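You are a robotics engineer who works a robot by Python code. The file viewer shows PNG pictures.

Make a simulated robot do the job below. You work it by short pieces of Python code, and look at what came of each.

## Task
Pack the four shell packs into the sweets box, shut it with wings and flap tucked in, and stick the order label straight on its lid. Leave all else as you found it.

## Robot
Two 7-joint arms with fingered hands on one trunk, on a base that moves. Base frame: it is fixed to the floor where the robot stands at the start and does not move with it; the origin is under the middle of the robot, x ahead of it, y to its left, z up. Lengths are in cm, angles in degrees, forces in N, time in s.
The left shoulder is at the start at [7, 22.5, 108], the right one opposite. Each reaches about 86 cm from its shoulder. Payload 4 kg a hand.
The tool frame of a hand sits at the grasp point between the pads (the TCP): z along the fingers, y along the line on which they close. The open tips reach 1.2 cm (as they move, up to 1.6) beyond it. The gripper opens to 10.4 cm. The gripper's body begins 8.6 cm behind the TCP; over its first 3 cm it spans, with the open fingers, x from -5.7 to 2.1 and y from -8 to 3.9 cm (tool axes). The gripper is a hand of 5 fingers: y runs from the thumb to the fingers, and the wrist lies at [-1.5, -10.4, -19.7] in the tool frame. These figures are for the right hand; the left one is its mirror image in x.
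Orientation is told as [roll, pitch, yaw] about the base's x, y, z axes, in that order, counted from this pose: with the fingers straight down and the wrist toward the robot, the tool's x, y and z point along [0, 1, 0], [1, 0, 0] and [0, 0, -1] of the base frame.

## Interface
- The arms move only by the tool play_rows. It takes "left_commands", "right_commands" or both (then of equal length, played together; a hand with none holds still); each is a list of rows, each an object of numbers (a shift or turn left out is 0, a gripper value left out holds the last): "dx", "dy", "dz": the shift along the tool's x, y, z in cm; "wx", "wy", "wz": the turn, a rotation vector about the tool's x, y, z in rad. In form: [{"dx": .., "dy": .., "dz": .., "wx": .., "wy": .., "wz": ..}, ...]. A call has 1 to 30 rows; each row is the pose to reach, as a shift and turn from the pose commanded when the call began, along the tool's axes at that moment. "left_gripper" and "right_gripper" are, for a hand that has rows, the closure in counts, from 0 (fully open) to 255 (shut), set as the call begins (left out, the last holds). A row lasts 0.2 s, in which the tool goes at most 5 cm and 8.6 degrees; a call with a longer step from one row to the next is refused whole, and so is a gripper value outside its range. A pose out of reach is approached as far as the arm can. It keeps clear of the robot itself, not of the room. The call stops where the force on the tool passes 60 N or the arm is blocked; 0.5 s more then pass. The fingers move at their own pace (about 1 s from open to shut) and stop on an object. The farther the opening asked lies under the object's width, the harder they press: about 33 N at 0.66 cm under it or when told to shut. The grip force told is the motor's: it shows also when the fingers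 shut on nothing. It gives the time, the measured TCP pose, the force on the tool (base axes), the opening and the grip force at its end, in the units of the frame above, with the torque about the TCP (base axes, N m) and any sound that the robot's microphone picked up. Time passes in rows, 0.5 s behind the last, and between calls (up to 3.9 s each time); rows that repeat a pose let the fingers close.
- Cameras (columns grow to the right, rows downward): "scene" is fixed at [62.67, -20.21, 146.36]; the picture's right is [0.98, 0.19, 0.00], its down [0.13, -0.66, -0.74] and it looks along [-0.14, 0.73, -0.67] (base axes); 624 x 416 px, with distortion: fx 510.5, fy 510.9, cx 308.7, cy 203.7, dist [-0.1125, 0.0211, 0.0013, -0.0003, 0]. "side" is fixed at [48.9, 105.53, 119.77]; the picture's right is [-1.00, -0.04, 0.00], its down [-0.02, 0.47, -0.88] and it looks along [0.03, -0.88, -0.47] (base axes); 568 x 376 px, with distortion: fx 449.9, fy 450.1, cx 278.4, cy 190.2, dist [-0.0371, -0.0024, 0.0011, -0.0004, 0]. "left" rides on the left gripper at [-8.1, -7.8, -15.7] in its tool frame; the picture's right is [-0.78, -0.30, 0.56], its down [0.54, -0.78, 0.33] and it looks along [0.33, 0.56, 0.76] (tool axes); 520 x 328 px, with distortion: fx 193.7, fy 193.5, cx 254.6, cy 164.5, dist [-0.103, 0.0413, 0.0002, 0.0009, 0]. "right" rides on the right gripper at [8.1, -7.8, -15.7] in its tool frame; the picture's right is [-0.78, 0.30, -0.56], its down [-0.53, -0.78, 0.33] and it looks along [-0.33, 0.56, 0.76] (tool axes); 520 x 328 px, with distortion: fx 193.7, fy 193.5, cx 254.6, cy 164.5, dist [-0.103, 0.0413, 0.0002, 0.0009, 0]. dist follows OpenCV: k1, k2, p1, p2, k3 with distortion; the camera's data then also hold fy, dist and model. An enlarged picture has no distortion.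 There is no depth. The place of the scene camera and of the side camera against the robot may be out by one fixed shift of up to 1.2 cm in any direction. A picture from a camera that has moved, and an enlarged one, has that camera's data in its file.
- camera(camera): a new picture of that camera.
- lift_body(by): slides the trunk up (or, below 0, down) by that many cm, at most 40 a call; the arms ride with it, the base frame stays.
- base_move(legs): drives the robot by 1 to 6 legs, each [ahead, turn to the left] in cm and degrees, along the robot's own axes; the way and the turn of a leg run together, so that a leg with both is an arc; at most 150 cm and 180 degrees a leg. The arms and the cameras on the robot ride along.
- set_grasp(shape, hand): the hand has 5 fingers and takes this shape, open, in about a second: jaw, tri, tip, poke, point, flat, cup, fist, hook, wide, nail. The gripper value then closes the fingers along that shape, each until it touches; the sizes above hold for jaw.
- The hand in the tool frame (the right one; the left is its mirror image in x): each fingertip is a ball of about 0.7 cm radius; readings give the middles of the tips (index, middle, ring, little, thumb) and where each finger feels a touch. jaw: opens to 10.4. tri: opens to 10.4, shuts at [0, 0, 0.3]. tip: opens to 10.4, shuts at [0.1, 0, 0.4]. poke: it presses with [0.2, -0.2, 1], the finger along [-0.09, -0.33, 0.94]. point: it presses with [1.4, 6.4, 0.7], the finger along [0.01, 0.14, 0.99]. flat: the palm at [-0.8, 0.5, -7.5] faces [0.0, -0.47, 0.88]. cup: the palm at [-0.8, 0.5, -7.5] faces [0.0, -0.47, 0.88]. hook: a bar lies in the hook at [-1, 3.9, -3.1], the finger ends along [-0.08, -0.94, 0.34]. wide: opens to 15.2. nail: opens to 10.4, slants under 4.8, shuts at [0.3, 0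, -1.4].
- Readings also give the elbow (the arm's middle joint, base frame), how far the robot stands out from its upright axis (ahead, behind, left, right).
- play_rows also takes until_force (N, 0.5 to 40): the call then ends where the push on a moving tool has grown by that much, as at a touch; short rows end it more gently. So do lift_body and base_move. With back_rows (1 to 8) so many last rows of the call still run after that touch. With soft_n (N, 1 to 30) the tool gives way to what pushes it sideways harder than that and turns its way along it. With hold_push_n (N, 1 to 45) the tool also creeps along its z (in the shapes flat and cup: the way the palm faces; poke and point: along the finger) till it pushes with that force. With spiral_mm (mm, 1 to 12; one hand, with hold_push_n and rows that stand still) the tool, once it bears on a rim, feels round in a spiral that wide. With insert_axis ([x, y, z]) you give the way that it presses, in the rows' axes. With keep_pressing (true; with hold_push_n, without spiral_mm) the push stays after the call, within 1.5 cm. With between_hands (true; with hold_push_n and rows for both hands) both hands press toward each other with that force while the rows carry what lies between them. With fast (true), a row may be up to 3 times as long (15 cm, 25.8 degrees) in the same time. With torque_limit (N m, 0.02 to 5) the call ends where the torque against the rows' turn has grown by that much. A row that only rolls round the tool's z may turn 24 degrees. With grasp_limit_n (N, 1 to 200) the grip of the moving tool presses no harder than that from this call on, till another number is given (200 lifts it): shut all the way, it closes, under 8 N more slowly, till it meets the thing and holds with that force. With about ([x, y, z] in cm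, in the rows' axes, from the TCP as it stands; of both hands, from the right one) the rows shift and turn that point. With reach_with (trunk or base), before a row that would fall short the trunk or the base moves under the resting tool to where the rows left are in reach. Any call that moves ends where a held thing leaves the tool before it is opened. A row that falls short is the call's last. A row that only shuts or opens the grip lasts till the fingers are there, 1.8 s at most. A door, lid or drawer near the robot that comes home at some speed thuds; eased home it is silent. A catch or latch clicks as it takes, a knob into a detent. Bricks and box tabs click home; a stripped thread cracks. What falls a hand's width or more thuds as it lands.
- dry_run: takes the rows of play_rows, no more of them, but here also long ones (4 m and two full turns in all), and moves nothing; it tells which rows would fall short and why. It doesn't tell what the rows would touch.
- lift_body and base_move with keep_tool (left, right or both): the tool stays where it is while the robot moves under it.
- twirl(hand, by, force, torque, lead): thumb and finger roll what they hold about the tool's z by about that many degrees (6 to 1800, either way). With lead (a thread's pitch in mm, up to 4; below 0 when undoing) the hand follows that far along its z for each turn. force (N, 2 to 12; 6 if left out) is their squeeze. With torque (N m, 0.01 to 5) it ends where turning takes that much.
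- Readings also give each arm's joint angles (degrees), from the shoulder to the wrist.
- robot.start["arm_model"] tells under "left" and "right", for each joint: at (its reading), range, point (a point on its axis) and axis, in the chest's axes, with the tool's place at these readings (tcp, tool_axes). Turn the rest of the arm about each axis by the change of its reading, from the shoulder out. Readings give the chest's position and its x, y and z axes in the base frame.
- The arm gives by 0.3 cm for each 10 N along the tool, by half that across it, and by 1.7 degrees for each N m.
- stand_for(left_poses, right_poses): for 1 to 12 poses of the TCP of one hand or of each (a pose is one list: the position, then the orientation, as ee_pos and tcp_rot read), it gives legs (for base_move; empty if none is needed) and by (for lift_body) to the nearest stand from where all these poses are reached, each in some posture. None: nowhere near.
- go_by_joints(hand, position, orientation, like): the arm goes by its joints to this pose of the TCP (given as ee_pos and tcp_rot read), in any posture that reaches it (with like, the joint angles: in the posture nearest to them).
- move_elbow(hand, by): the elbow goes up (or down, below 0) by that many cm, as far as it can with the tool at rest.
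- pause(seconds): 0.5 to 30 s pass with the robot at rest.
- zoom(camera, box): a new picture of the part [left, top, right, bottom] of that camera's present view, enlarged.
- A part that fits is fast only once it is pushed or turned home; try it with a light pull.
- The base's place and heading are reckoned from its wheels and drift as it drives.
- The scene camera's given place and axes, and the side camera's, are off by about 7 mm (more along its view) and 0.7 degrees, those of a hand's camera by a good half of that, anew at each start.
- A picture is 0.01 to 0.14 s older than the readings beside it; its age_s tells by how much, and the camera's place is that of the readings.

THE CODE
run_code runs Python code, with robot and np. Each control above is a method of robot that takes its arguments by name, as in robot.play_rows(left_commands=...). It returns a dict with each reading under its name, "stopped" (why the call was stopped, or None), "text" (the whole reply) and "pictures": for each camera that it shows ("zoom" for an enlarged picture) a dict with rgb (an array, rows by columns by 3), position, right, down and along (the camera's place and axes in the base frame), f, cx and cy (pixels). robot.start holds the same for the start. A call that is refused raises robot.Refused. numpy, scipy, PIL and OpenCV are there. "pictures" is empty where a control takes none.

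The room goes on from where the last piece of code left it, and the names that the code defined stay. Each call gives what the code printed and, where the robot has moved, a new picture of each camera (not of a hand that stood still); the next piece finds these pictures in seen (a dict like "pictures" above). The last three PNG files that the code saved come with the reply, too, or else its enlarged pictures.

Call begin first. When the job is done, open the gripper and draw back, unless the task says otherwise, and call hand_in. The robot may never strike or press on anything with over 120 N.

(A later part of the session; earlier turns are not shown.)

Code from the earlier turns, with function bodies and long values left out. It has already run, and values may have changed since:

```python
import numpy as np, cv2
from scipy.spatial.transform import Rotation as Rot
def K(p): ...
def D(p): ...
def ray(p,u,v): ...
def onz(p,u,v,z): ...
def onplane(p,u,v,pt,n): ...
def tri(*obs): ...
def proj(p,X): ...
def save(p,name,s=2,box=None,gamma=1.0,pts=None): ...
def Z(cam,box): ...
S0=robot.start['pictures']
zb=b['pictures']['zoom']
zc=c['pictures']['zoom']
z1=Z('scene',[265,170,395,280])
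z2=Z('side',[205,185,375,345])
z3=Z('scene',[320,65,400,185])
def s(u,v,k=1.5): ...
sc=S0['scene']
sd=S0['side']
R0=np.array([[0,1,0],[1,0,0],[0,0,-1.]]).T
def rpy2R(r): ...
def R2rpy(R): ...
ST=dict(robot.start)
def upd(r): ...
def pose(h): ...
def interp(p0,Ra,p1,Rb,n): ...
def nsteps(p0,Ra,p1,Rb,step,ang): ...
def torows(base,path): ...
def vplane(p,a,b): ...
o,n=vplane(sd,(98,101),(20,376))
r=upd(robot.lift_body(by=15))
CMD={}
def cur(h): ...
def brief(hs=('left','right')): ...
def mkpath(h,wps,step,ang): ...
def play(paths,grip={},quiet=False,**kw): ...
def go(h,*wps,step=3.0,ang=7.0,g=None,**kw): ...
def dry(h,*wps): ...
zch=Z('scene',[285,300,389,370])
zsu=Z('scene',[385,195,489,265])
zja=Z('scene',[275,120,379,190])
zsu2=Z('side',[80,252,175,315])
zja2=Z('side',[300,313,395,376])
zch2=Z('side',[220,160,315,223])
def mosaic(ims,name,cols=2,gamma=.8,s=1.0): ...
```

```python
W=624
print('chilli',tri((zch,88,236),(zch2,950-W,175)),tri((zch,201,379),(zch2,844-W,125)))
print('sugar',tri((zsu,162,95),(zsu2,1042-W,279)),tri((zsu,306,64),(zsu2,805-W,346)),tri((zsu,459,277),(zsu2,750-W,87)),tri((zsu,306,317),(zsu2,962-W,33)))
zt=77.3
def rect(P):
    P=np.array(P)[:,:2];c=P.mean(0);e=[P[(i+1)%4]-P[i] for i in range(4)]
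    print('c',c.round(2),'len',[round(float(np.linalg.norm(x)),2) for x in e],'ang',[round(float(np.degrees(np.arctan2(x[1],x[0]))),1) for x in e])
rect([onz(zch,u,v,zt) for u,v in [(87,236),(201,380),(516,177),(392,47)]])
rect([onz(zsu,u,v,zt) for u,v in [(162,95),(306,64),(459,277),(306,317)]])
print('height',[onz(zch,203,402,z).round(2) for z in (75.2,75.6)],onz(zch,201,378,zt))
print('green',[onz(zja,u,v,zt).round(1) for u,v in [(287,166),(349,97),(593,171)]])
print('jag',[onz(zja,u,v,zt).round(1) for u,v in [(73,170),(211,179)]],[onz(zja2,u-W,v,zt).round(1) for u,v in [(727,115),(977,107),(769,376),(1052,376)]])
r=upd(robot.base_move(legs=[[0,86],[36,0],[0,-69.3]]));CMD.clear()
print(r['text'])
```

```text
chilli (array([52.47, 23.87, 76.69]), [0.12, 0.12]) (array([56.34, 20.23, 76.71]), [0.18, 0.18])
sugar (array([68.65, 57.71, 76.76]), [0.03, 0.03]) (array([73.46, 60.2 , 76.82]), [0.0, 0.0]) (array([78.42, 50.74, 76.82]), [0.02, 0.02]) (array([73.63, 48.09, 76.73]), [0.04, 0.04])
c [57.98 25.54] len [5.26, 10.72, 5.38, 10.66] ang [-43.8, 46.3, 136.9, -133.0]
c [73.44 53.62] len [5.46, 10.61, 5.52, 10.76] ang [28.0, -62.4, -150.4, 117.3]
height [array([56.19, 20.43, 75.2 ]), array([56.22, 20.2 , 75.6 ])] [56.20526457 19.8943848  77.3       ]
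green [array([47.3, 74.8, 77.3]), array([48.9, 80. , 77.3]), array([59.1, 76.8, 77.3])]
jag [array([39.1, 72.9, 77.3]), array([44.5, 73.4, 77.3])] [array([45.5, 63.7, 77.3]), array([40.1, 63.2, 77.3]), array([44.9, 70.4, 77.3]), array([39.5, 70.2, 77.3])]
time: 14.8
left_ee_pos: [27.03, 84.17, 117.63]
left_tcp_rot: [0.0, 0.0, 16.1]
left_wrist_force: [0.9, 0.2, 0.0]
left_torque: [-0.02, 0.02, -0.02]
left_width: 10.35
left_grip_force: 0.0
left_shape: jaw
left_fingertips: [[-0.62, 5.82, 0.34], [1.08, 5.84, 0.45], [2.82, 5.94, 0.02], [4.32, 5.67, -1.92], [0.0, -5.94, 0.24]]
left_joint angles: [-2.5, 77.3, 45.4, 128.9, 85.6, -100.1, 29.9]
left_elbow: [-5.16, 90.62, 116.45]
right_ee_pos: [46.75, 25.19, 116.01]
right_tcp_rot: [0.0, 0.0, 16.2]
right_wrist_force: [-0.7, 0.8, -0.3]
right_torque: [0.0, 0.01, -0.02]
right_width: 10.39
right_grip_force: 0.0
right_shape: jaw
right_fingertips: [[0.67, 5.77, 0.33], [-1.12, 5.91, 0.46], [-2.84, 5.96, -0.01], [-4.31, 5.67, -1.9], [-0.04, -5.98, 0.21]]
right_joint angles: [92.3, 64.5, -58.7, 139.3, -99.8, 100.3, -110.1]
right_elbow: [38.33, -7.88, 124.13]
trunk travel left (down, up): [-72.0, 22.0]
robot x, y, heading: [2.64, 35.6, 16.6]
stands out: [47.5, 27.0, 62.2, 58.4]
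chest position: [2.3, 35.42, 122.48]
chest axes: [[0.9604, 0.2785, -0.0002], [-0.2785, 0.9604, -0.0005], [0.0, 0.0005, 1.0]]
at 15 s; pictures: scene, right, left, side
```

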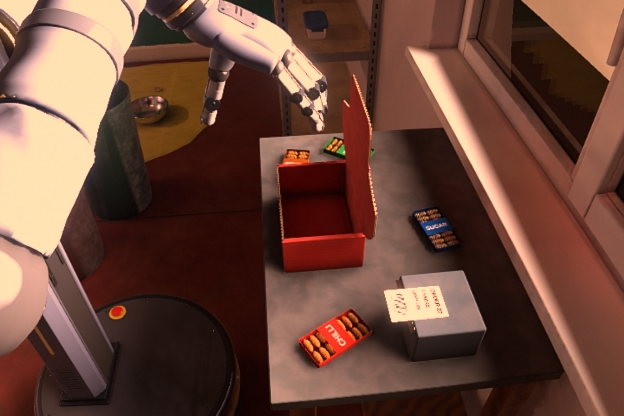

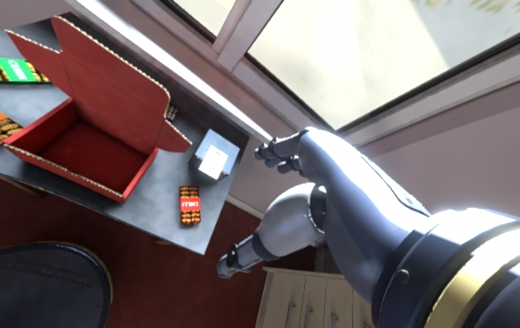

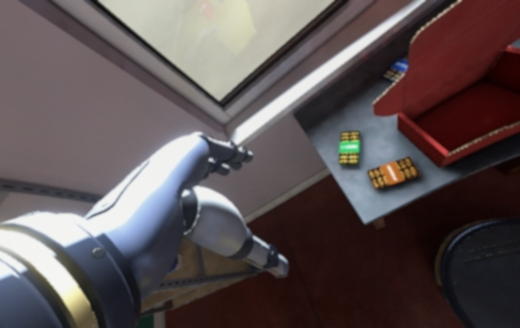

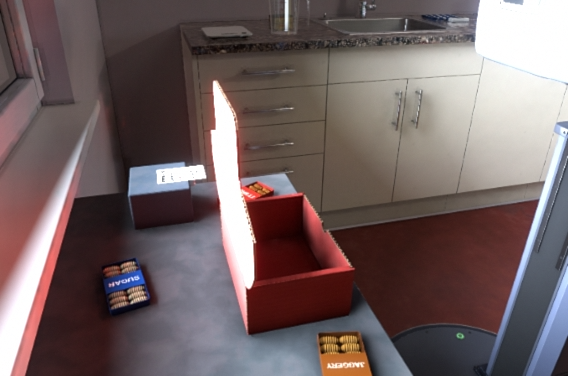

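```python
OB=np.array([50.5,50.4,0.]);YB=16.6;RB=Rot.from_euler('z',YB,degrees=True).as_matrix()
def toB(p): return RB.T@(np.array(p,float)-OB)
def toW(p): return RB@np.array(p,float)+OB
def pose(h): return toB(ST[h+'_ee_pos']),RB.T@rpy2R(ST[h+'_tcp_rot'])
COR={c:(np.zeros(3),np.eye(3)) for c in('scene','side','left','right')}
def pic(p,cam=None):
    q=dict(p);q['position']=toB(p['position'])
    for k in('right','down','along'): q[k]=RB.T@np.array(p[k])
    q['raw']={k:q[k].copy() for k in('position','right','down','along')};q['cam']=cam
    return recal(q)
def recal(q):
    if q['cam'] is None: return q
    t,Rc=COR[q['cam']];A=np.c_[q['raw']['right'],q['raw']['down'],q['raw']['along']]
    q['position']=q['raw']['position']+A@t;A=A@Rc
    q['right'],q['down'],q['along']=A.T;return q
def Z(cam,box): return pic(robot.zoom(camera=cam,box=[int(round(x)) for x in box])['pictures']['zoom'],cam)
def C(cam): return pic(robot.camera(camera=cam)['pictures'][cam],cam)
SZ={'scene':(624,416),'side':(568,376),'left':(520,328),'right':(520,328)}
def ZA(cam,X,k=5):
    p=C(cam) if cam in('left','right') else pic(S0[cam],cam)
    u,v=proj(p,X)[0];w,h=SZ[cam];bw,bh=w/k,h/k
    l=np.clip(u-bw/2,0,w-bw);t=np.clip(v-bh/2,0,h-bh)
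    return Z(cam,[l,t,l+bw,t+bh])
def tips(h):
    p,R=pose(h);return p+np.array(ST[h+'_fingertips'])@R.T
def brief(hs=('left','right')):
    for h in hs:
        p,R=pose(h)
        print(h[0].upper(),'p',p.round(2),'rpy',R2rpy(R).round(1),'F',(RB.T@np.array(ST[h+'_wrist_force'])).round(1),'w',ST[h+'_width'],'g',ST[h+'_grip_force'],'q',np.round(ST[h+'_joint angles']).astype(int),{k:v for k,v in ST.items() if k.startswith(h) and ('touch' in k or 'feel' in k)})
    if ST.get('stopped'): print('STOPPED',ST['stopped'])
    known=('time','left_','right_','trunk t','robot x','stands out','chest')
    for l in (ST.get('text') or '').split('\n'):
        if l and not l.startswith(known): print('  |',l)
np.set_printoptions(suppress=True,precision=2,linewidth=160)
AM=robot.start['arm_model']
def chest():
    return toB(ST['chest position']),RB.T@np.array(ST['chest axes']).T
def fk(h,q,ch=None):
    m=AM[h];T=np.eye(4);P=[]
    for i in range(7):
        a=np.array(m['axis'][i]);pt=np.array(m['point'][i])
        P.append(T[:3,:3]@pt+T[:3,3])
        Ri=Rot.from_rotvec(a/np.linalg.norm(a)*np.radians(q[i]-m['at'][i])).as_matrix()
        Ti=np.eye(4);Ti[:3,:3]=Ri;Ti[:3,3]=pt-Ri@pt;T=T@Ti
    c,Rc=ch or chest()
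    return c+Rc@(T[:3,:3]@np.array(m['tcp'])+T[:3,3]),Rc@T[:3,:3]@np.array(m['tool_axes']).T,np.array(P)@Rc.T+c
from scipy.optimize import least_squares
def ik(h,p,R,q0,ch=None,wq=0.004):
    rg=np.array(AM[h]['range'],float);mid=rg.mean(1);half=(rg[:,1]-rg[:,0])/2
    def f(q):
        pp,RR,_=fk(h,q,ch)
        return np.r_[pp-p,Rot.from_matrix(R.T@RR).as_rotvec()*30,0.15*((q-mid)/half)**3]
    s=least_squares(f,np.clip(q0,rg[:,0]+1,rg[:,1]-1),bounds=(rg[:,0],rg[:,1]),max_nfev=60)
    return s.x,np.linalg.norm(s.fun[:6]),float(np.min(half-abs(s.x-mid)))
def iks(h,p,R,n=10,ch=None):
    if np.shape(R)!=(3,3): R=rpy2R(R)
    rg=np.array(AM[h]['range'],float);rs=np.random.RandomState(0);out=[]
    for i in range(n):
        q,e,m=ik(h,np.array(p,float),R,rs.uniform(rg[:,0],rg[:,1]),ch)
        if e<0.3 and not any(np.abs(q-o[0]).max()<25 for o in out): out.append((q,m))
    out.sort(key=lambda o:-o[1])
    for q,m in out: print('  ',h,np.round(q).astype(int),'margin',round(m),'elbow',fk(h,q,ch)[2][3].round(0))
    return out
CMD.clear();brief()
for h in('left','right'): print(fk(h,ST[h+'_joint angles'])[0],chest()[0])
PK={'chilli':([57.98,25.54],46.6),'sugar':([73.44,53.62],117.5),'green':([53.2,75.8],-17.4),'jag':([42.3,68.3],95.2)}
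for k,(c_,a_) in PK.items(): print(k,toB([*c_,76.8]),a_-YB)
print('label',[toB(x) for x in ([64.73,31.53,82.79],[66.37,25.79,82.78],[74.83,28.38,82.79],[73.13,34.1,82.76])])
print('box',[toB(x) for x in ([46.74,37.95,83.59],[40.61,58.6,83.6],[54.19,62.87,83.7],[55.05,59.27,104.82],[52.45,68.48,94.17])])
for h,p,r_ in [('right',[0,-26,77],[0,0,120]),('right',[0,-26,77],[0,0,-60]),('right',[0,-3,77],[0,0,90]),('right',[23,-3.5,77],[0,0,11]),('left',[-2.7,19.5,77],[0,0,-11]),('left',[10,23.5,77],[0,0,-124]),('left',[0,3,77],[0,0,-90])]:
    print(p,r_);iks(h,p,r_,8)
```

```text
L p [-12.84  39.07 117.63] rpy [ 0.   0.  -0.5] F [ 0.9 -0.1  0. ] w 10.35 g 0.0 q [  -2   77   45  129   86 -100   30] {}
R p [-10.8  -23.09 116.01] rpy [ 0.   0.  -0.4] F [-0.4  1.  -0.3] w 10.39 g 0.0 q [  92   64  -59  139 -100  100 -110] {}
[-12.85  39.1  117.6 ] [-50.47  -0.59 122.48]
[-10.81 -22.93 115.99] [-50.47  -0.59 122.48]
chilli [  0.07 -25.96  76.8 ] 30.0
sugar [22.9  -3.47 76.8 ] 100.9
green [ 9.84 23.57 76.8 ] -34.0
jag [-2.74 19.5  76.8 ] 78.6
label [array([  8.25, -22.15,  82.79]), array([  8.18, -28.12,  82.78]), array([ 17.03, -28.05,  82.79]), array([ 17.03, -22.09,  82.76])]
box [array([ -7.16, -10.86,  83.59]), array([-7.14, 10.68, 83.6 ]), array([ 7.1, 10.9, 83.7]), array([  6.89,   7.2 , 104.82]), array([ 7.03, 16.77, 94.17])]
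[0, -26, 77] [0, 0, 120]
   right [ 61  40 -86  60 -65  76  69] margin 39 elbow [-20. -43. 110.]
   right [  49   37  -61   60   98  -86 -108] margin 29 elbow [-22. -42. 105.]
   right [ 80 -13 127  60  86  88  10] margin 10 elbow [-12. -18. 116.]
   right [  52  -16   67   60  -40 -115 -158] margin 0 elbow [-18. -16. 103.]
[0, -26, 77] [0, 0, -60]
   right [  74   36 -116   97 -138   84  -41] margin 26 elbow [-17. -41. 114.]
   right [ 10   5 -14  97 -29 -94  69] margin 21 elbow [-36. -25.  90.]
   right [ 47  39 -79  97  23 -96 120] margin 19 elbow [-24. -42. 104.]
[0, -3, 77] [0, 0, 90]
   right [ 46  23 -66  76  80 -59 -54] margin 46 elbow [-21. -35. 101.]
   right [ 54  25 -79  76 -91  51 127] margin 45 elbow [-19. -36. 105.]
   right [ 25   1 -20  76  44 -87 -69] margin 24 elbow [-28. -23.  93.]
[23, -3.5, 77] [0, 0, 11]
   right [  66  -11  -95    8 -105   30 -162] margin 6 elbow [-14. -15. 109.]
   right [ 62 -13 -36   8  20 -33  12] margin 6 elbow [-15. -15. 109.]
   right [ 62 -15   1   8 -13 -33   7] margin 6 elbow [-15. -15. 109.]
[-2.7, 19.5, 77] [0, 0, -11]
   left [ 36  53 -73 110  18 -53  61] margin 34 elbow [-30.  47. 106.]
   left [ -2  10  -5 110  11 -69  -2] margin 33 elbow [-43.  27.  90.]
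   left [  34   53  -70  110 -161   53 -120] margin 3 elbow [-31.  47. 105.]
[10, 23.5, 77] [0, 0, -124]
[0, 3, 77] [0, 0, -90]
   left [ 45  26 -65  78  80 -59 -54] margin 49 elbow [-21.  34. 101.]
   left [ 53  28 -79  78 -90  51 127] margin 45 elbow [-19.  35. 105.]
   left [ 26   7 -24  78  50 -84 -66] margin 30 elbow [-27.  25.  94.]
at 15 s; pictures: none, as the robot has not moved
```

```python
def gj(h,p,R,like=None):
    if np.shape(R)!=(3,3): R=rpy2R(R)
    a=dict(hand=h,position=[float(x) for x in toW(p)],orientation=[float(x) for x in R2rpy(RB@R)])
    if like is not None: a['like']=[float(x) for x in like]
    r=upd(robot.go_by_joints(**a));CMD[h]=(np.array(p,float),R);brief([h]);return r
def lift(by,**kw):
    r=upd(robot.lift_body(by=by,**kw));CMD.clear();brief();print('chest',chest()[0])
o=iks('right',[-10,-30,116],[0,0,60],10)
q,e,m=ik('right',np.array([-10,-30,116.]),rpy2R([0,0,60]),np.array([20,60,-30,110,85,-90,-30.]));print(q,e,m)
gj('right',[-10,-30,116],[0,0,60],q)
```

```text
   right [ 85  82 -59 118 116 -79 -21] margin 26 elbow [-37. -56. 123.]
   right [102  83 -77 118 -63  77 158] margin 14 elbow [-38. -56. 124.]
   right [ 153  -15  132  118 -114  -82 -133] margin 8 elbow [-28. -16. 151.]
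[ 79.22  81.17 -52.27 117.72 114.97 -79.87 -20.08] 0.00046822574146952967 26.278880249063533
R p [ -9.96 -29.93 116.04] rpy [ 0.   0.2 60.1] F [ 0.8 -0.4  0.1] w 10.39 g 0.1 q [ 77  81 -50 118 115 -81 -20] {}
at 21 s; pictures: scene, right, side
```

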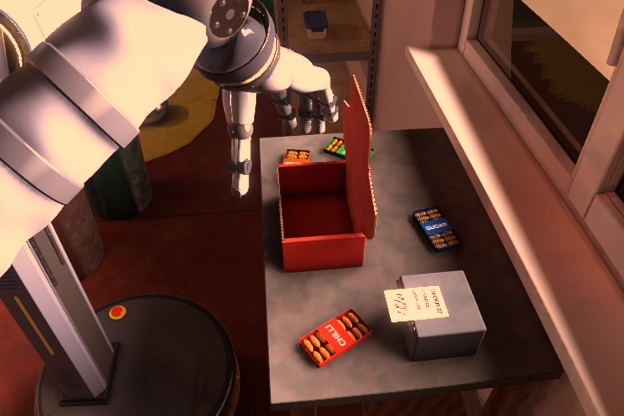

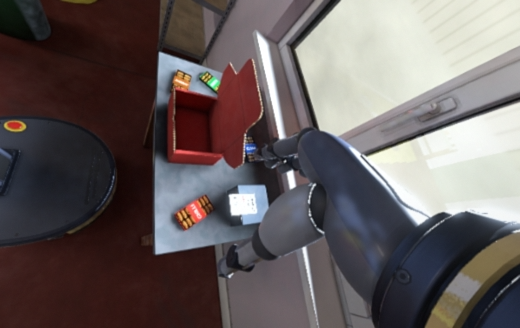

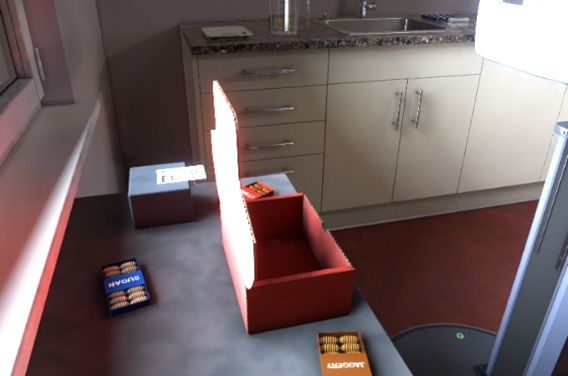

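```python
PR1=pic(seen['right'],'right')
lift(-10)
go('right',([-6,-24,92],[0,0,20]))
def tipview(h,idx=(0,4),cams=('scene','side'),name='a.png',k=6):
    T=tips(h);ims=[];zs=[]
    for cam in cams:
        for i in idx:
            z=ZA(cam,T[i],k);im=np.array(z['rgb']).copy()
            for j,t in enumerate(T):
                u,v=proj(z,t)[0];rr=0.7*z['f']/np.linalg.norm(t-z['position'])
                cv2.circle(im,(int(round(u)),int(round(v))),int(round(rr)),(0,255,0) if j==i else (0,255,255),1)
            print(cam,i,proj(z,T[i])[0].round(1));ims.append(im);zs.append((z,T[i].copy()))
    mosaic(ims,name,cols=len(idx),gamma=1);return zs
cal1=tipview('right')
```

```text
L p [-12.93  38.99 107.74] rpy [ 0.   0.  -0.4] F [-1.2 -0.4 -0.2] w 10.35 g 0.1 q [  -3   77   46  129   85 -100   30] {}
R p [ -9.96 -30.07 106.09] rpy [ 0.   0.2 60.3] F [-0.7  0.3 -0.2] w 10.39 g 0.1 q [ 80  81 -53 118 115 -80 -20] {}
chest [-50.53  -0.63 112.69]
R p [ -5.77 -23.83  91.94] rpy [ 0.1  0.  19.5] F [-0.7 -0.4 -0.5] w 10.39 g 0.0 q [ 65  73 -65 134  61 -67  43] {}
  | right joints allow a turn about the tool's z of: [120.0, -210.0]
scene 0 [308.9 205.3]
scene 4 [316.4 204.8]
side 0 [283.7 189. ]
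side 4 [284.5 188.5]
at 24 s; pictures: scene, right, left, side, a.png
```

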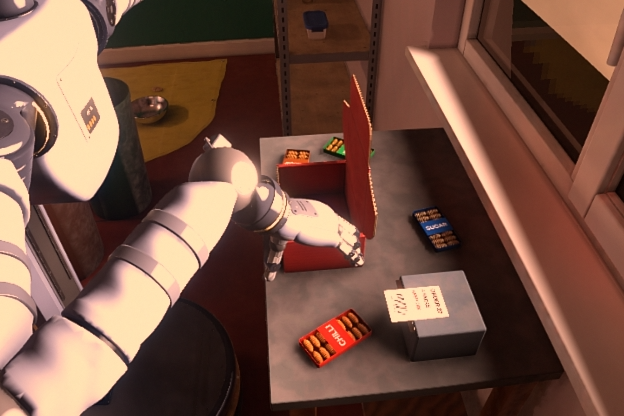

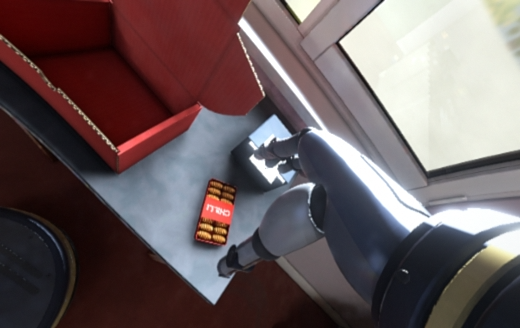

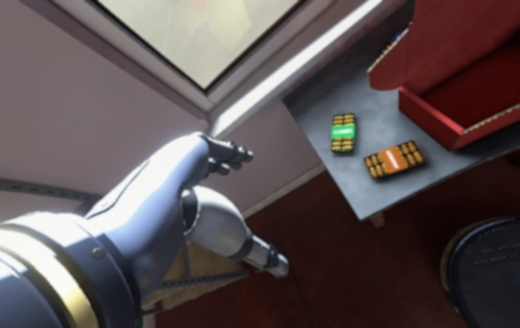

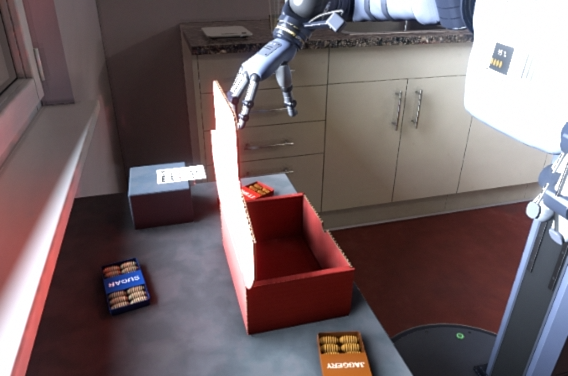

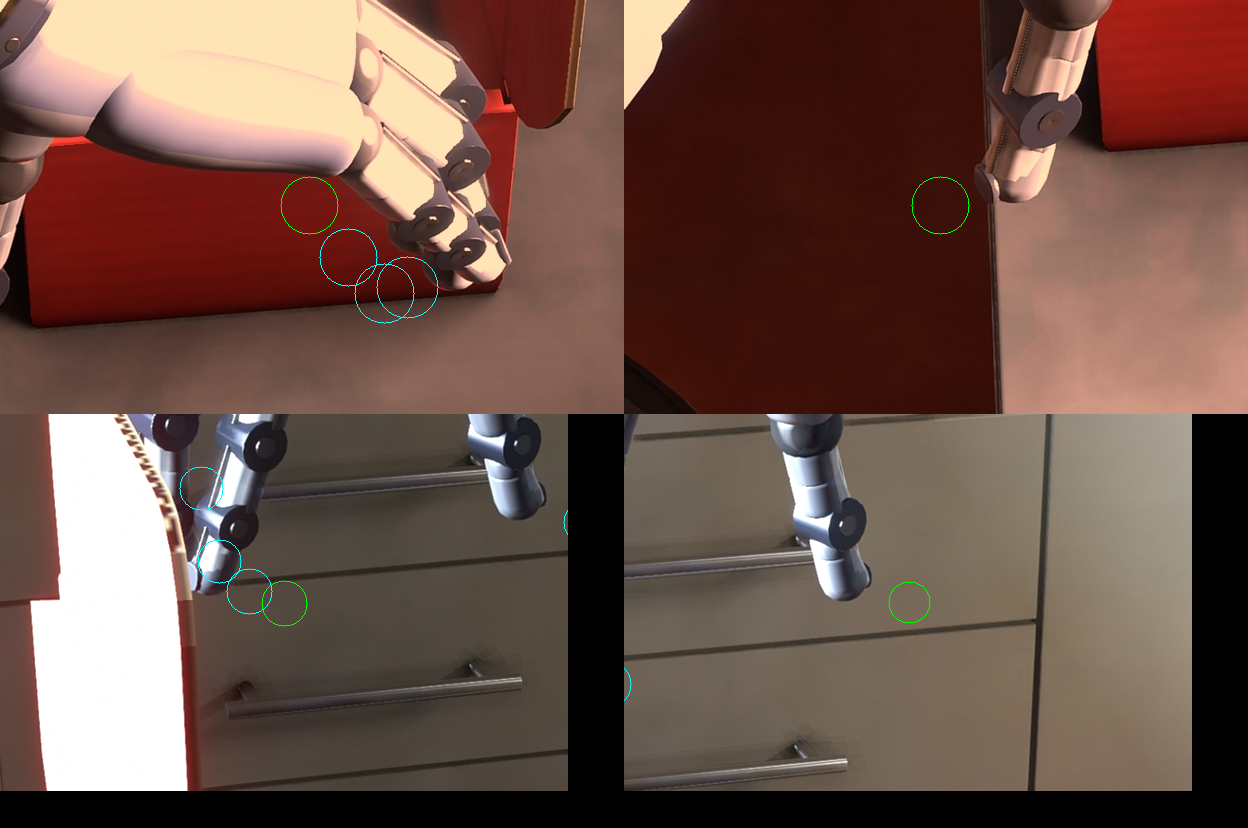

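```python
OBS=[]  # (picture, pixel, point)
def addobs(zs,uvs):
    for (z,t),uv in zip(zs,uvs):
        if uv is not None: OBS.append((z,np.array(uv,float),t))
addobs(cal1,[None,(397,179),(213,160),(218,165)])
print(tri((cal1[1][0],397,179),(cal1[3][0],218,165)),cal1[1][1])
PR2=pic(seen['right'],'right');PL2=pic(seen['left'],'left')
go('left',([-9,22,92],[0,0,-30]))
cal2=tipview('left',name='a.png')
go('right',([-8,-24,97],[0,0,20]),([-1,-23,97],[0,0,100]),([-1,-23,86],[0,0,100]))
cal3=tipview('right',name='b.png')
```

```text
(array([ -9.34, -26.08,  92.64]), [0.13, 0.13]) [-11.39 -25.86  91.73]
L p [-9.08 21.78 91.91] rpy [  0.   0. -30.] F [ 0.9 -0.6  0. ] w 10.35 g 0.1 q [-32 113  23 138  68 -38  45] {}
  | left joints allow a turn about the tool's z of: [10.0, -120.0]
scene 0 [314.2 209. ]
scene 4 [313.2 208. ]
side 0 [283.7 189.2]
side 4 [281.5 187.8]
R p [ -1.15 -22.96  85.97] rpy [ 0.1 -0.1 99.5] F [-0.3  0.2 -0.3] w 10.39 g 0.1 q [ 62  53 -62  92 108 -80 -67] {}
  | right joints allow a turn about the tool's z of: [210.0, -120.0]
scene 0 [309.1 205.5]
scene 4 [310.8 205.5]
side 0 [286.2 187.9]
side 4 [282.9 189.7]
at 30 s; pictures: scene, right, left, side, a.png, b.png
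```

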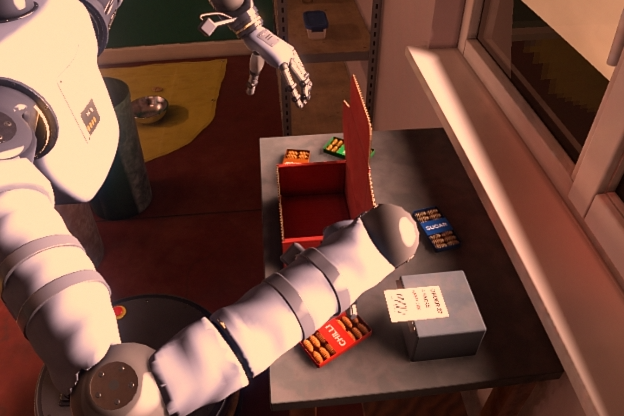

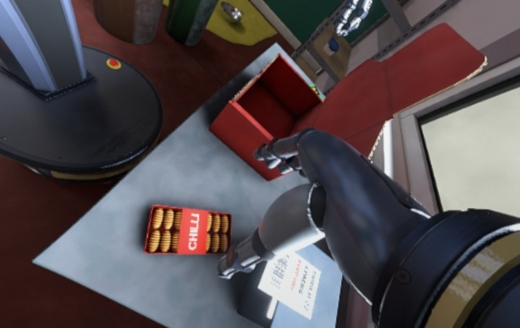

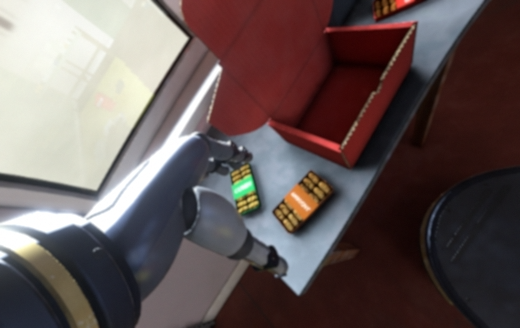

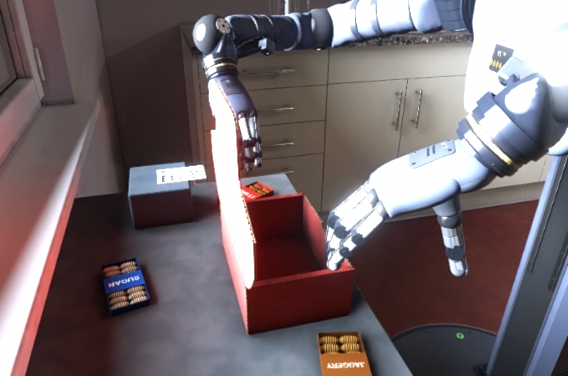

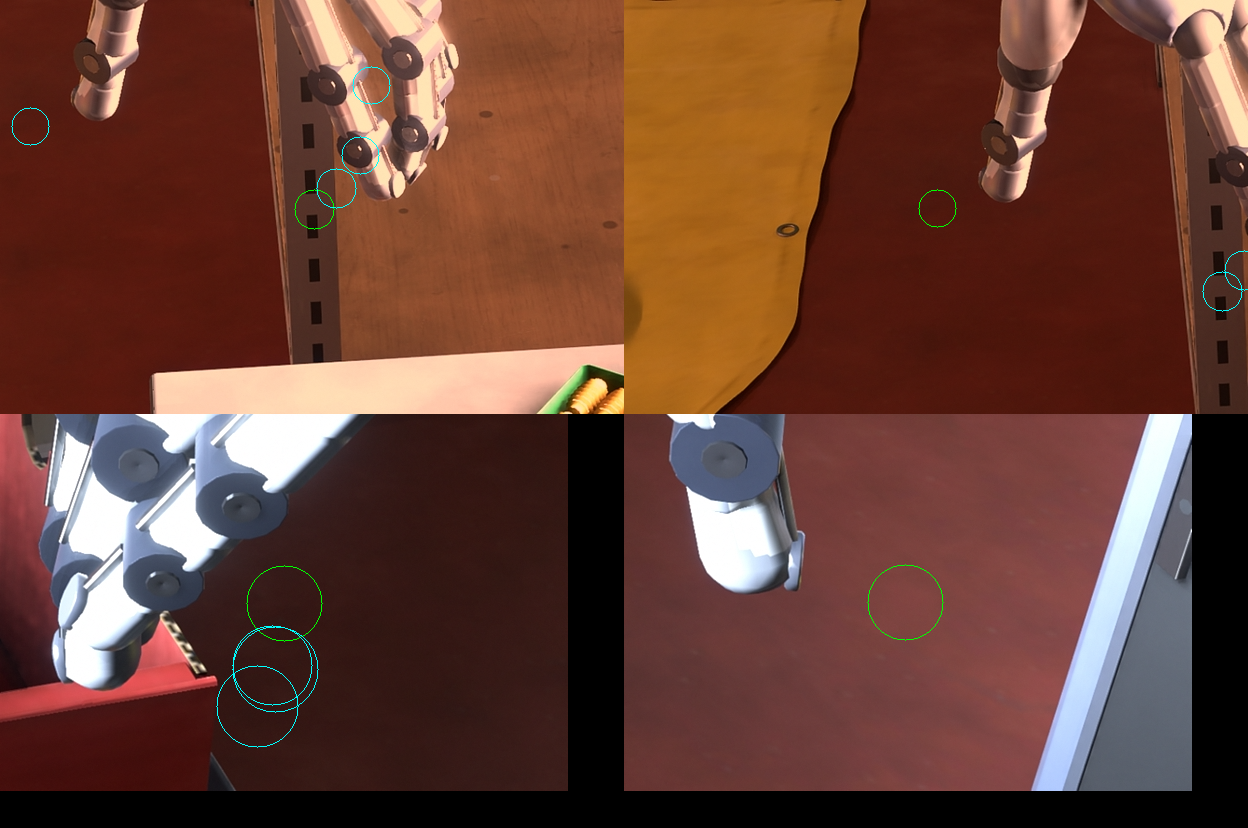

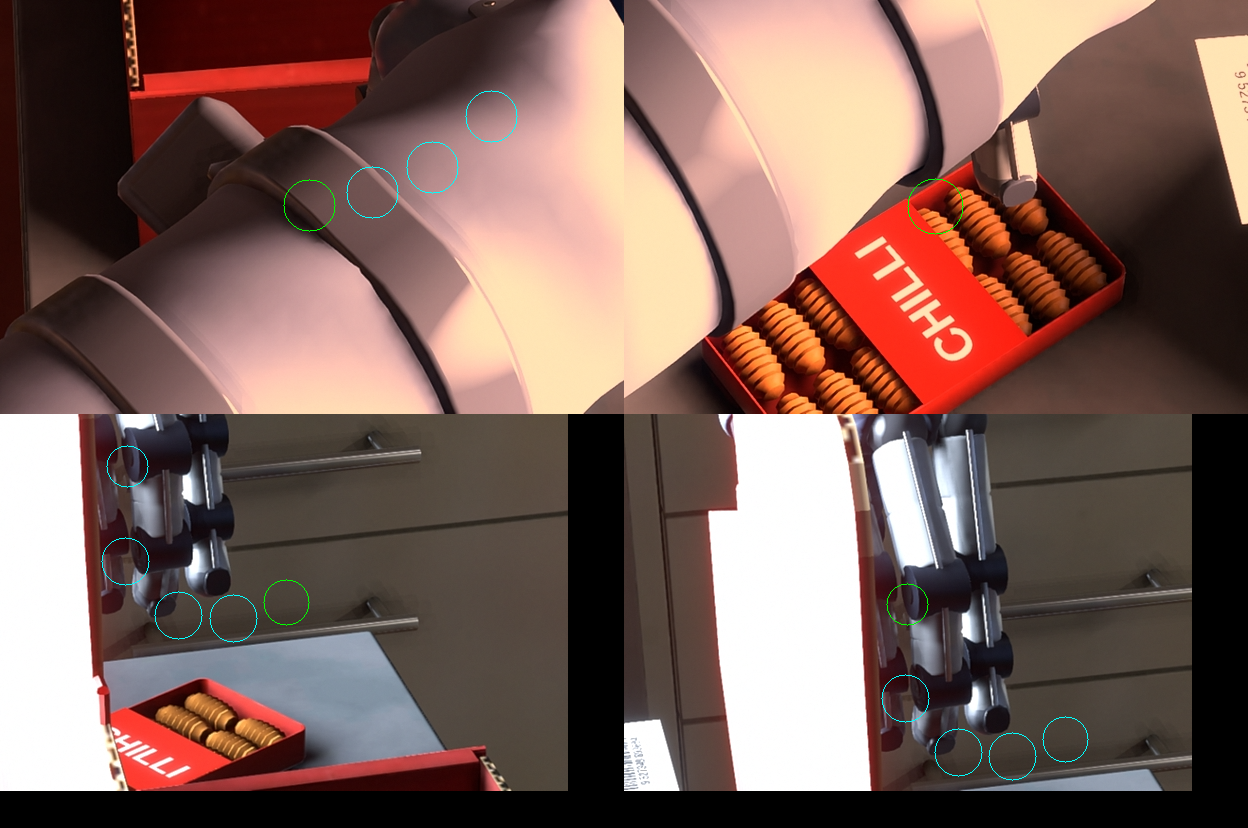

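```python
addobs(cal2,[(381,179),(381,180),None,(121,136)])
addobs(cal3,[None,(382,178),(210,164),None])
def P_(p,cam): return pic(p,cam) if 'raw' not in p else p
TIE=[[(P_(z1,'scene'),s(198,405)),(P_(z2,'side'),s(476,27))],[(P_(z3,'scene'),s(38,517)),(P_(z2,'side'),s(652,295))],[(P_(z3,'scene'),s(396,492)),(P_(z2,'side'),s(274,360))],
 [(P_(zsu,'scene'),(162,95)),(P_(zsu2,'side'),(1042-624,279))],[(P_(zsu,'scene'),(459,277)),(P_(zsu2,'side'),(750-624,87))],[(P_(zch,'scene'),(88,236)),(P_(zch2,'side'),(950-624,175))],[(P_(z3,'scene'),s(383,185)),(P_(z2,'side'),s(301,203))]]
def raydist(p,uv,X):
    o,d=ray(p,*uv);e=X-o;return e-d*(e@d)
def fitcal(cams=('scene','side'),ties=None):
    ties=TIE if ties is None else ties
    def setx(x):
        for i,c in enumerate(cams):
            COR[c]=(x[6*i:6*i+3],Rot.from_rotvec(np.radians(x[6*i+3:6*i+6])).as_matrix())
    def f(x):
        setx(x);r=[]
        for z,uv,t in OBS: r+=list(raydist(recal(z),uv,t)/0.1)
        for T in ties:
            A=np.zeros((3,3));b=np.zeros(3)
            for z,uv in T:
                o,d=ray(recal(z),*uv);M=np.eye(3)-np.outer(d,d);A+=M;b+=M@o
            X=np.linalg.solve(A,b)
            for z,uv in T: r+=list(raydist(z,uv,X)/(0.1 if z['cam'] in('scene','side') else 0.15))
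        for i,c in enumerate(cams):
            r+=list(x[6*i:6*i+3]/(2.0 if c in('scene','side') else 0.3))+list(x[6*i+3:6*i+6]/(0.8 if c in('scene','side') else 0.4))
        return np.array(r)
    so=least_squares(f,np.zeros(6*len(cams)),diff_step=None,x_scale=1.0);setx(so.x);f(so.x)
    print(so.x.reshape(-1,6));print('obs res',[round(float(np.linalg.norm(raydist(z,uv,t))),2) for z,uv,t in OBS])
    for T in ties: print(tri(*[(z,*uv) for z,uv in T]))
fitcal()
PR3=pic(seen['right'],'right');PL3=pic(seen['left'],'left')
pts=[tri(*[(z,*uv) for z,uv in T])[0] for T in TIE]
save(PR3,'a.png',2.4,pts=proj(PR3,pts));save(PL3,'b.png',2.4,pts=proj(PL3,pts));save(PR2,'c.png',2.4,pts=proj(PR2,pts))
```

```text
[[-0.85 -0.49 -0.39 -0.83 -0.8  -0.1 ]
 [ 2.83  0.99 -0.37  0.12 -0.4  -0.3 ]]
obs res [0.04, 0.09, 0.02, 0.06, 0.04, 0.02, 0.05, 0.12]
(array([ -9.41, -10.65,  82.44]), [0.01, 0.01])
(array([-9.64, 11.07, 82.28]), [0.01, 0.01])
(array([ 4.8 , 11.31, 82.3 ]), [0.03, 0.03])
(array([17.45,  2.2 , 75.24]), [0.01, 0.01])
(array([25.03, -7.31, 75.38]), [0.0, 0.0])
(array([ -7.8 , -26.  ,  75.47]), [0.01, 0.01])
(array([ 4.71, 17.24, 92.92]), [0.03, 0.03])
at 30 s; pictures: a.png, b.png, c.png
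```

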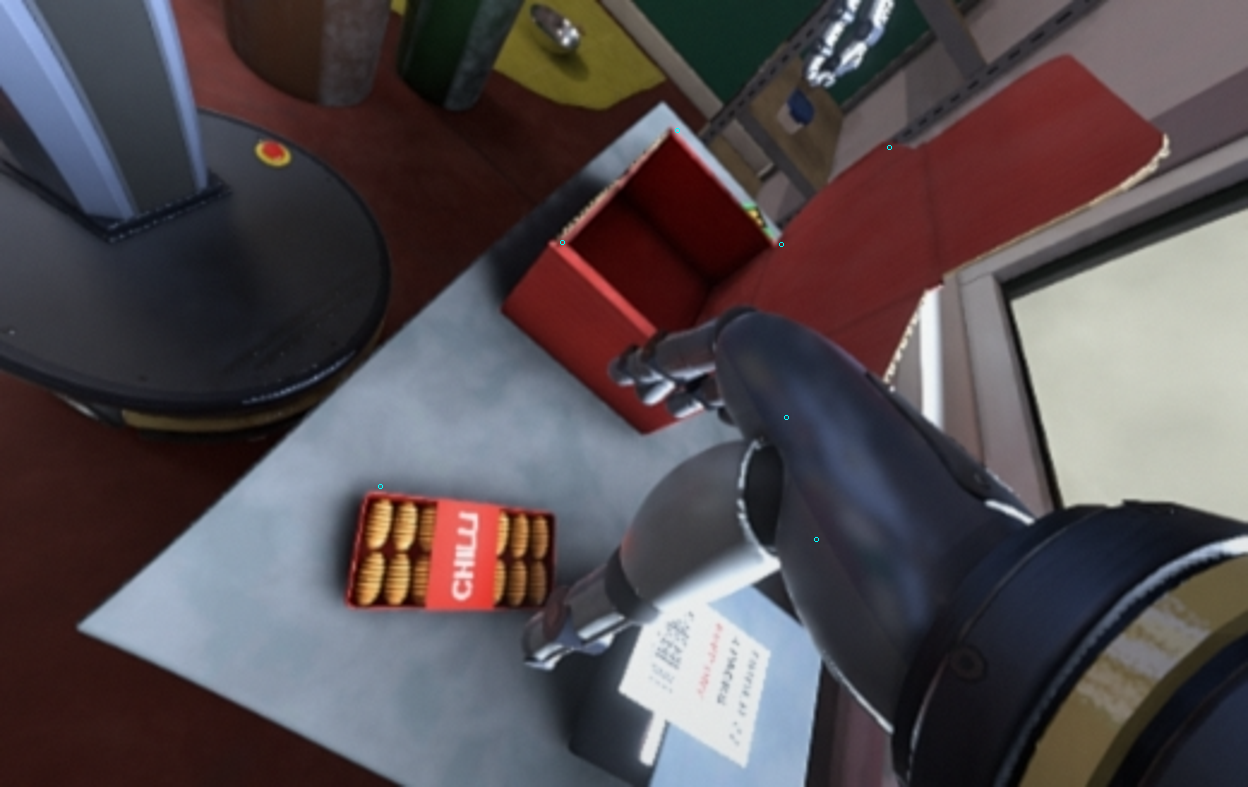

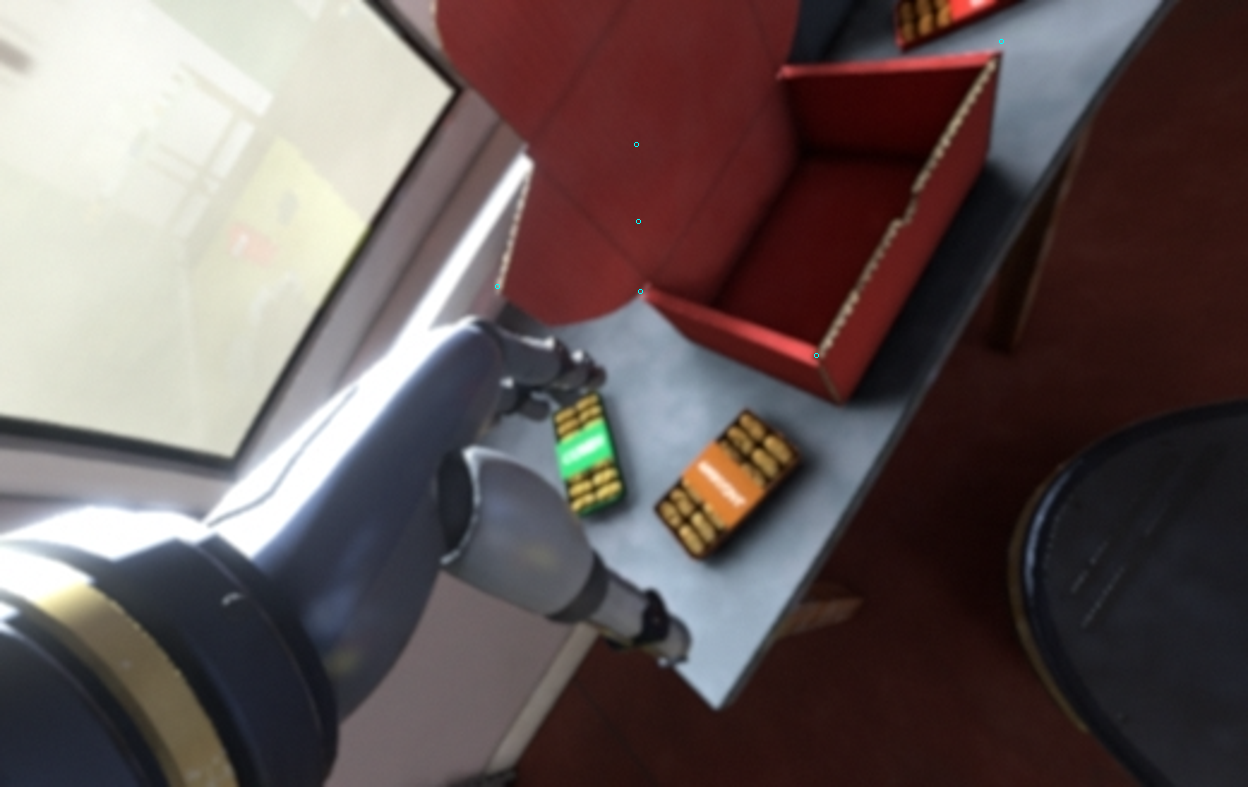

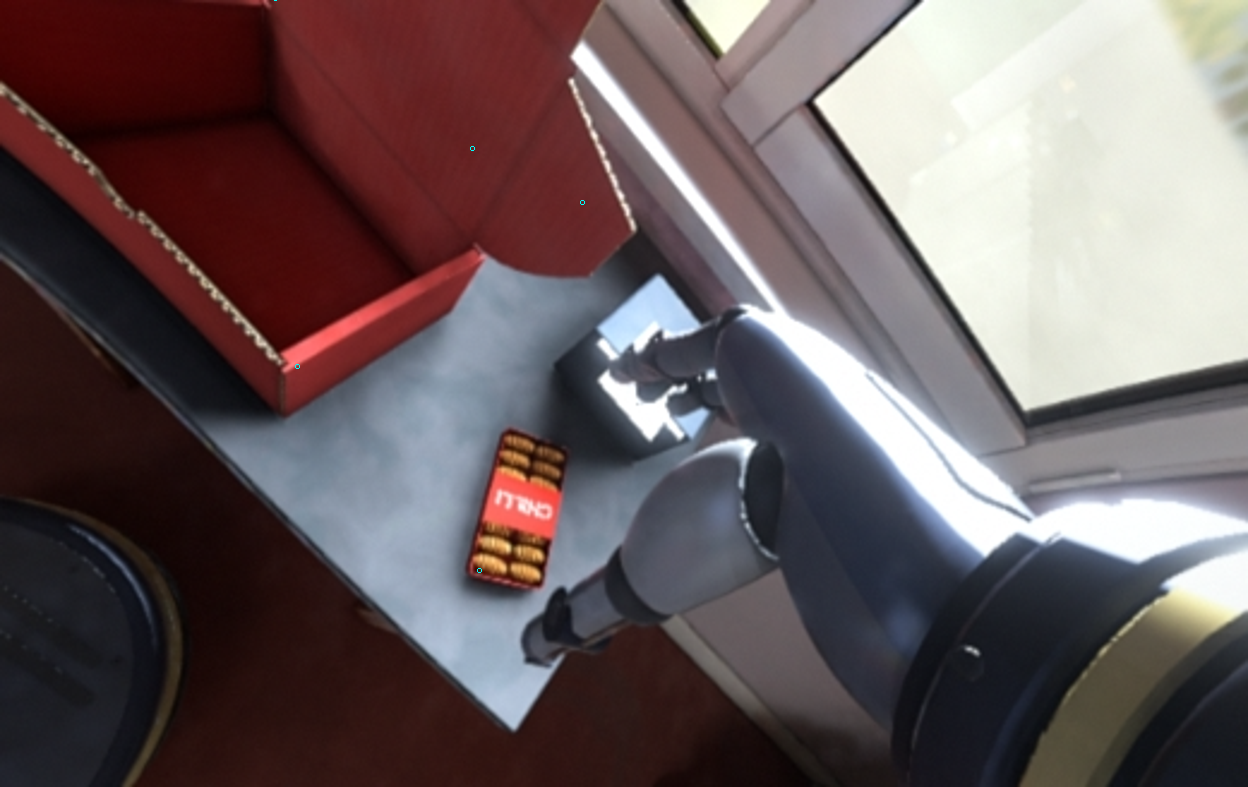

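```python
k=2.4
TIE[0]+=[(PR3,s(551,243,k)),(PL3,s(1003,52,k)),(PR2,s(281,369,k))]
TIE[1]+=[(PR3,s(673,127,k)),(PL3,s(819,359,k))]
TIE[2]+=[(PL3,s(644,287,k))]
TIE[5]+=[(PR3,s(367,490,k)),(PR2,s(468,578,k))]
TIE[6]+=[(PL3,s(497,293,k)),(PR3,s(888,143,k))]
TIE.append([(P_(zch,'scene'),(201,379)),(P_(zch2,'side'),(844-624,125)),(PR3,s(346,604,k)),(PR2,s(542,591,k))])
TIE.append([(P_(zc,'scene'),(281,207)),(P_(zb,'side'),(177,117)),(PR3,s(619,691,k))])
TIE.append([(P_(zc,'scene'),(443,193)),(P_(zb,'side'),(121,123)),(PR3,s(745,767,k))])
fitcal(('scene','side','left','right'))
go('right',([-1,-18,86],[0,0,100]),g=255)
print(ST['right_fingertips'])
go('right',([-4,-18,78],[0,0,100]))
r=go('right',([-4,-18,73.5],[0,0,100]),step=0.3,until_force=3)
print(tips('right'),r['text'])
```

```text
[[-0.92 -0.55 -0.5  -0.86 -0.75 -0.14]
 [ 2.8   0.88 -0.39  0.03 -0.37 -0.2 ]
 [-0.18 -0.16 -0.09 -0.03  0.02 -0.29]
 [ 0.31 -0.14  0.56 -0.01  0.2   0.12]]
obs res [0.03, 0.11, 0.05, 0.08, 0.02, 0.03, 0.04, 0.12]
(array([ -9.42, -10.59,  82.3 ]), [0.05, 0.13, 0.09, 0.13, 0.04])
(array([-9.65, 11.06, 82.3 ]), [0.02, 0.02, 0.03, 0.04])
(array([ 4.81, 11.08, 82.4 ]), [0.08, 0.21, 0.21])
(array([17.48,  2.18, 75.28]), [0.0, 0.0])
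(array([25.06, -7.33, 75.42]), [0.01, 0.01])
(array([ -7.86, -25.99,  75.42]), [0.08, 0.04, 0.06, 0.15])
(array([ 4.74, 17.44, 92.98]), [0.13, 0.12, 0.13, 0.06])
(array([ -5.07, -30.63,  75.45]), [0.01, 0.06, 0.03, 0.04])
(array([  6.36, -28.05,  81.69]), [0.06, 0.03, 0.05])
(array([ 15.32, -27.89,  81.7 ]), [0.06, 0.05, 0.05])
R p [ -1.03 -17.94  85.95] rpy [ 0.   0.  99.5] F [-0.1 -0.3  0.5] w 8.11 g 0.1 q [ 64  48 -65  94 105 -77 -61] {}
  | right joints allow a turn about the tool's z of: [200.0, -130.0]
[[0.63, 4.76, 0.41], [-1.15, 4.77, 0.47], [-2.79, 4.84, -0.07], [-4.34, 4.97, -1.62], [0.0, -4.87, 0.32]]
R p [ -3.96 -17.97  77.97] rpy [-0.  -0.1 99.5] F [ 0.8 -0.8 -0.3] w 4.72 g 0.0 q [ 54  50 -67  97 101 -69 -64] {}
  | right joints allow a turn about the tool's z of: [140.0, -140.0]
R p [ -3.98 -17.83  75.13] rpy [-0.  -0.1 99.5] F [0.5 0.3 0.9] w 0.01 g 33.2 q [ 53  49 -69  94 100 -66 -67] {}
STOPPED stopped in row 12 (right hand): the force on the tool changed by as much as was asked; the commanded pose now lies on the row's line, as far along as the tool got
  | right joints allow a turn about the tool's z of: [150.0, -140.0]
  | stopped in row 12 (right hand): the force on the tool changed by as much as was asked; the commanded pose now lies on the row's line, as far along as the tool got
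[[ -4.6  -17.92  74.88]
 [ -2.83 -17.52  74.81]
 [ -1.27 -17.15  75.12]
 [  0.11 -16.6   76.31]
 [ -3.98 -17.11  75.38]] time: 35.0
left_ee_pos: [35.58, 68.92, 91.93]
left_tcp_rot: [-0.1, -0.1, -13.1]
left_wrist_force: [0.4, 0.6, -0.3]
left_torque: [0.02, 0.0, 0.01]
left_width: 10.35
left_grip_force: 0.1
left_shape: jaw
left_fingertips: [[-0.62, 5.82, 0.34], [1.08, 5.84, 0.45], [2.82, 5.94, 0.02], [4.32, 5.67, -1.92], [0.0, -5.94, 0.24]]
left_joint angles: [-32.1, 112.5, 23.0, 137.9, 67.7, -38.1, 45.1]
left_elbow: [2.47, 90.24, 122.54]
right_ee_pos: [51.78, 32.18, 75.13]
right_tcp_rot: [0.0, -0.1, 116.1]
right_wrist_force: [0.4, 0.4, 0.9]
right_torque: [0.03, 0.0, 0.01]
right_width: 0.01
right_grip_force: 33.2
right_shape: jaw
right_fingertips: [[0.63, 0.01, 0.25], [-1.18, 0.11, 0.32], [-2.78, 0.22, 0.01], [-4.24, 0.54, -1.18], [-0.12, 0.71, -0.25]]
right_joint angles: [52.7, 48.8, -68.9, 93.8, 99.9, -66.1, -67.3]
right_elbow: [40.17, -1.92, 98.97]
right joints allow a turn about the tool's z of: [150.0, -140.0]
trunk travel left (down, up): [-62.0, 32.0]
robot x, y, heading: [2.64, 35.6, 16.6]
stands out: [55.4, 27.0, 60.5, 53.7]
chest position: [2.3, 35.31, 112.43]
chest axes: [[0.9602, 0.2793, 0.0], [-0.2793, 0.9602, -0.0001], [0.0, 0.0001, 1.0]]
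stopped in row 12 (right hand): the force on the tool changed by as much as was asked; the commanded pose now lies on the row's line, as far along as the tool got
at 35 s; pictures: scene, right, side
```

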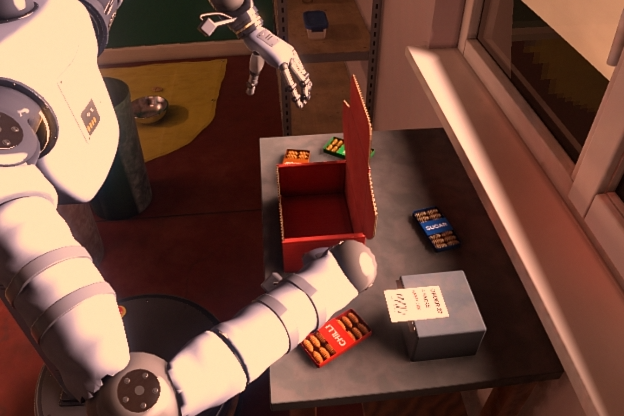

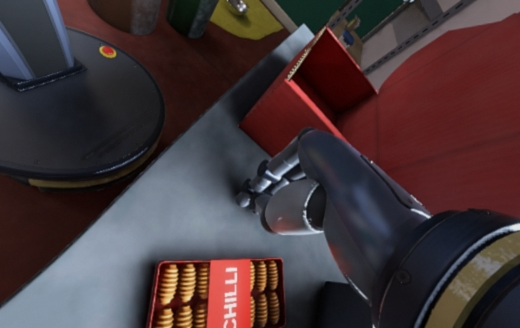

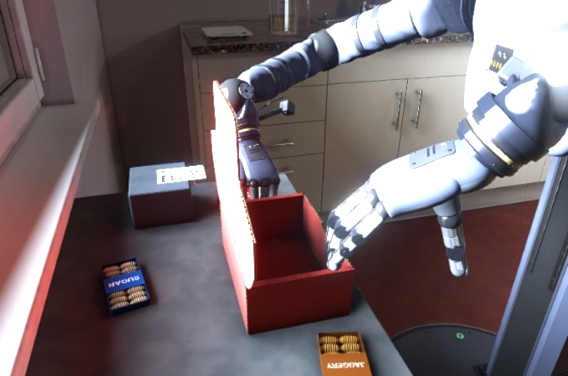

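```python
go('right',([-4,-18,76],[0,0,100]))
r=go('right',([-4,-18,73.5],[0,0,100]),step=0.12,until_force=3)
print(tips('right'))
go('right',([-4,-18,84],[0,0,100]))
def grip(h,g,n=1,**kw):
    return play({h:[cur(h)]*n},{h:g},**kw)
for g in (200,120,90,60):
    grip('right',g,quiet=True);print(g,ST['time'],ST['right_width'],ST['right_fingertips'])
```

```text
R p [ -3.88 -18.17  76.  ] rpy [  0.1   0.  100. ] F [-0.3  0.5  0.2] w 0.01 g 33.4 q [ 53  49 -68  94 100 -67 -67] {}
  | right joints allow a turn about the tool's z of: [200.0, -130.0]
R p [ -3.77 -17.96  75.07] rpy [  0.   0. 100.] F [-0.  -0.8  0.8] w 0.01 g 33.1 q [ 53  49 -69  93 100 -67 -68] {}
STOPPED stopped in row 10 (right hand): the force on the tool changed by as much as was asked; the commanded pose now lies on the row's line, as far along as the tool got
  | right joints allow a turn about the tool's z of: [150.0, -130.0]
  | stopped in row 10 (right hand): the force on the tool changed by as much as was asked; the commanded pose now lies on the row's line, as far along as the tool got
[[ -4.39 -18.06  74.82]
 [ -2.63 -17.65  74.75]
 [ -1.07 -17.26  75.06]
 [  0.31 -16.69  76.25]
 [ -3.71 -17.29  75.39]]
R p [ -4.2  -18.16  83.92] rpy [  0.    0.1 100. ] F [-0.  -0.1 -0.7] w 0.01 g 33.1 q [ 59  52 -64 101 104 -74 -60] {}
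  | right joints allow a turn about the tool's z of: [190.0, -140.0]
200 40.9 2.19 [[0.65, 1.8, 0.41], [-1.1, 1.81, 0.41], [-2.77, 1.89, 0.04], [-4.39, 2.1, -1.22], [0.04, -1.92, 0.28]]
120 41.9 5.42 [[0.6, 3.46, 0.4], [-1.08, 3.39, 0.37], [-2.81, 3.53, 0.05], [-4.15, 3.7, -1.26], [-0.09, -3.55, 0.21]]
90 42.5 6.58 [[0.51, 4.0, 0.47], [-1.1, 3.94, 0.43], [-2.81, 4.16, -0.01], [-4.25, 4.29, -1.25], [0.07, -4.07, 0.32]]
60 43.1 7.99 [[0.67, 4.72, 0.37], [-1.13, 4.75, 0.43], [-2.77, 4.75, 0.03], [-4.21, 4.71, -1.36], [-0.03, -4.74, 0.32]]
at 43 s; pictures: scene, right, side
```

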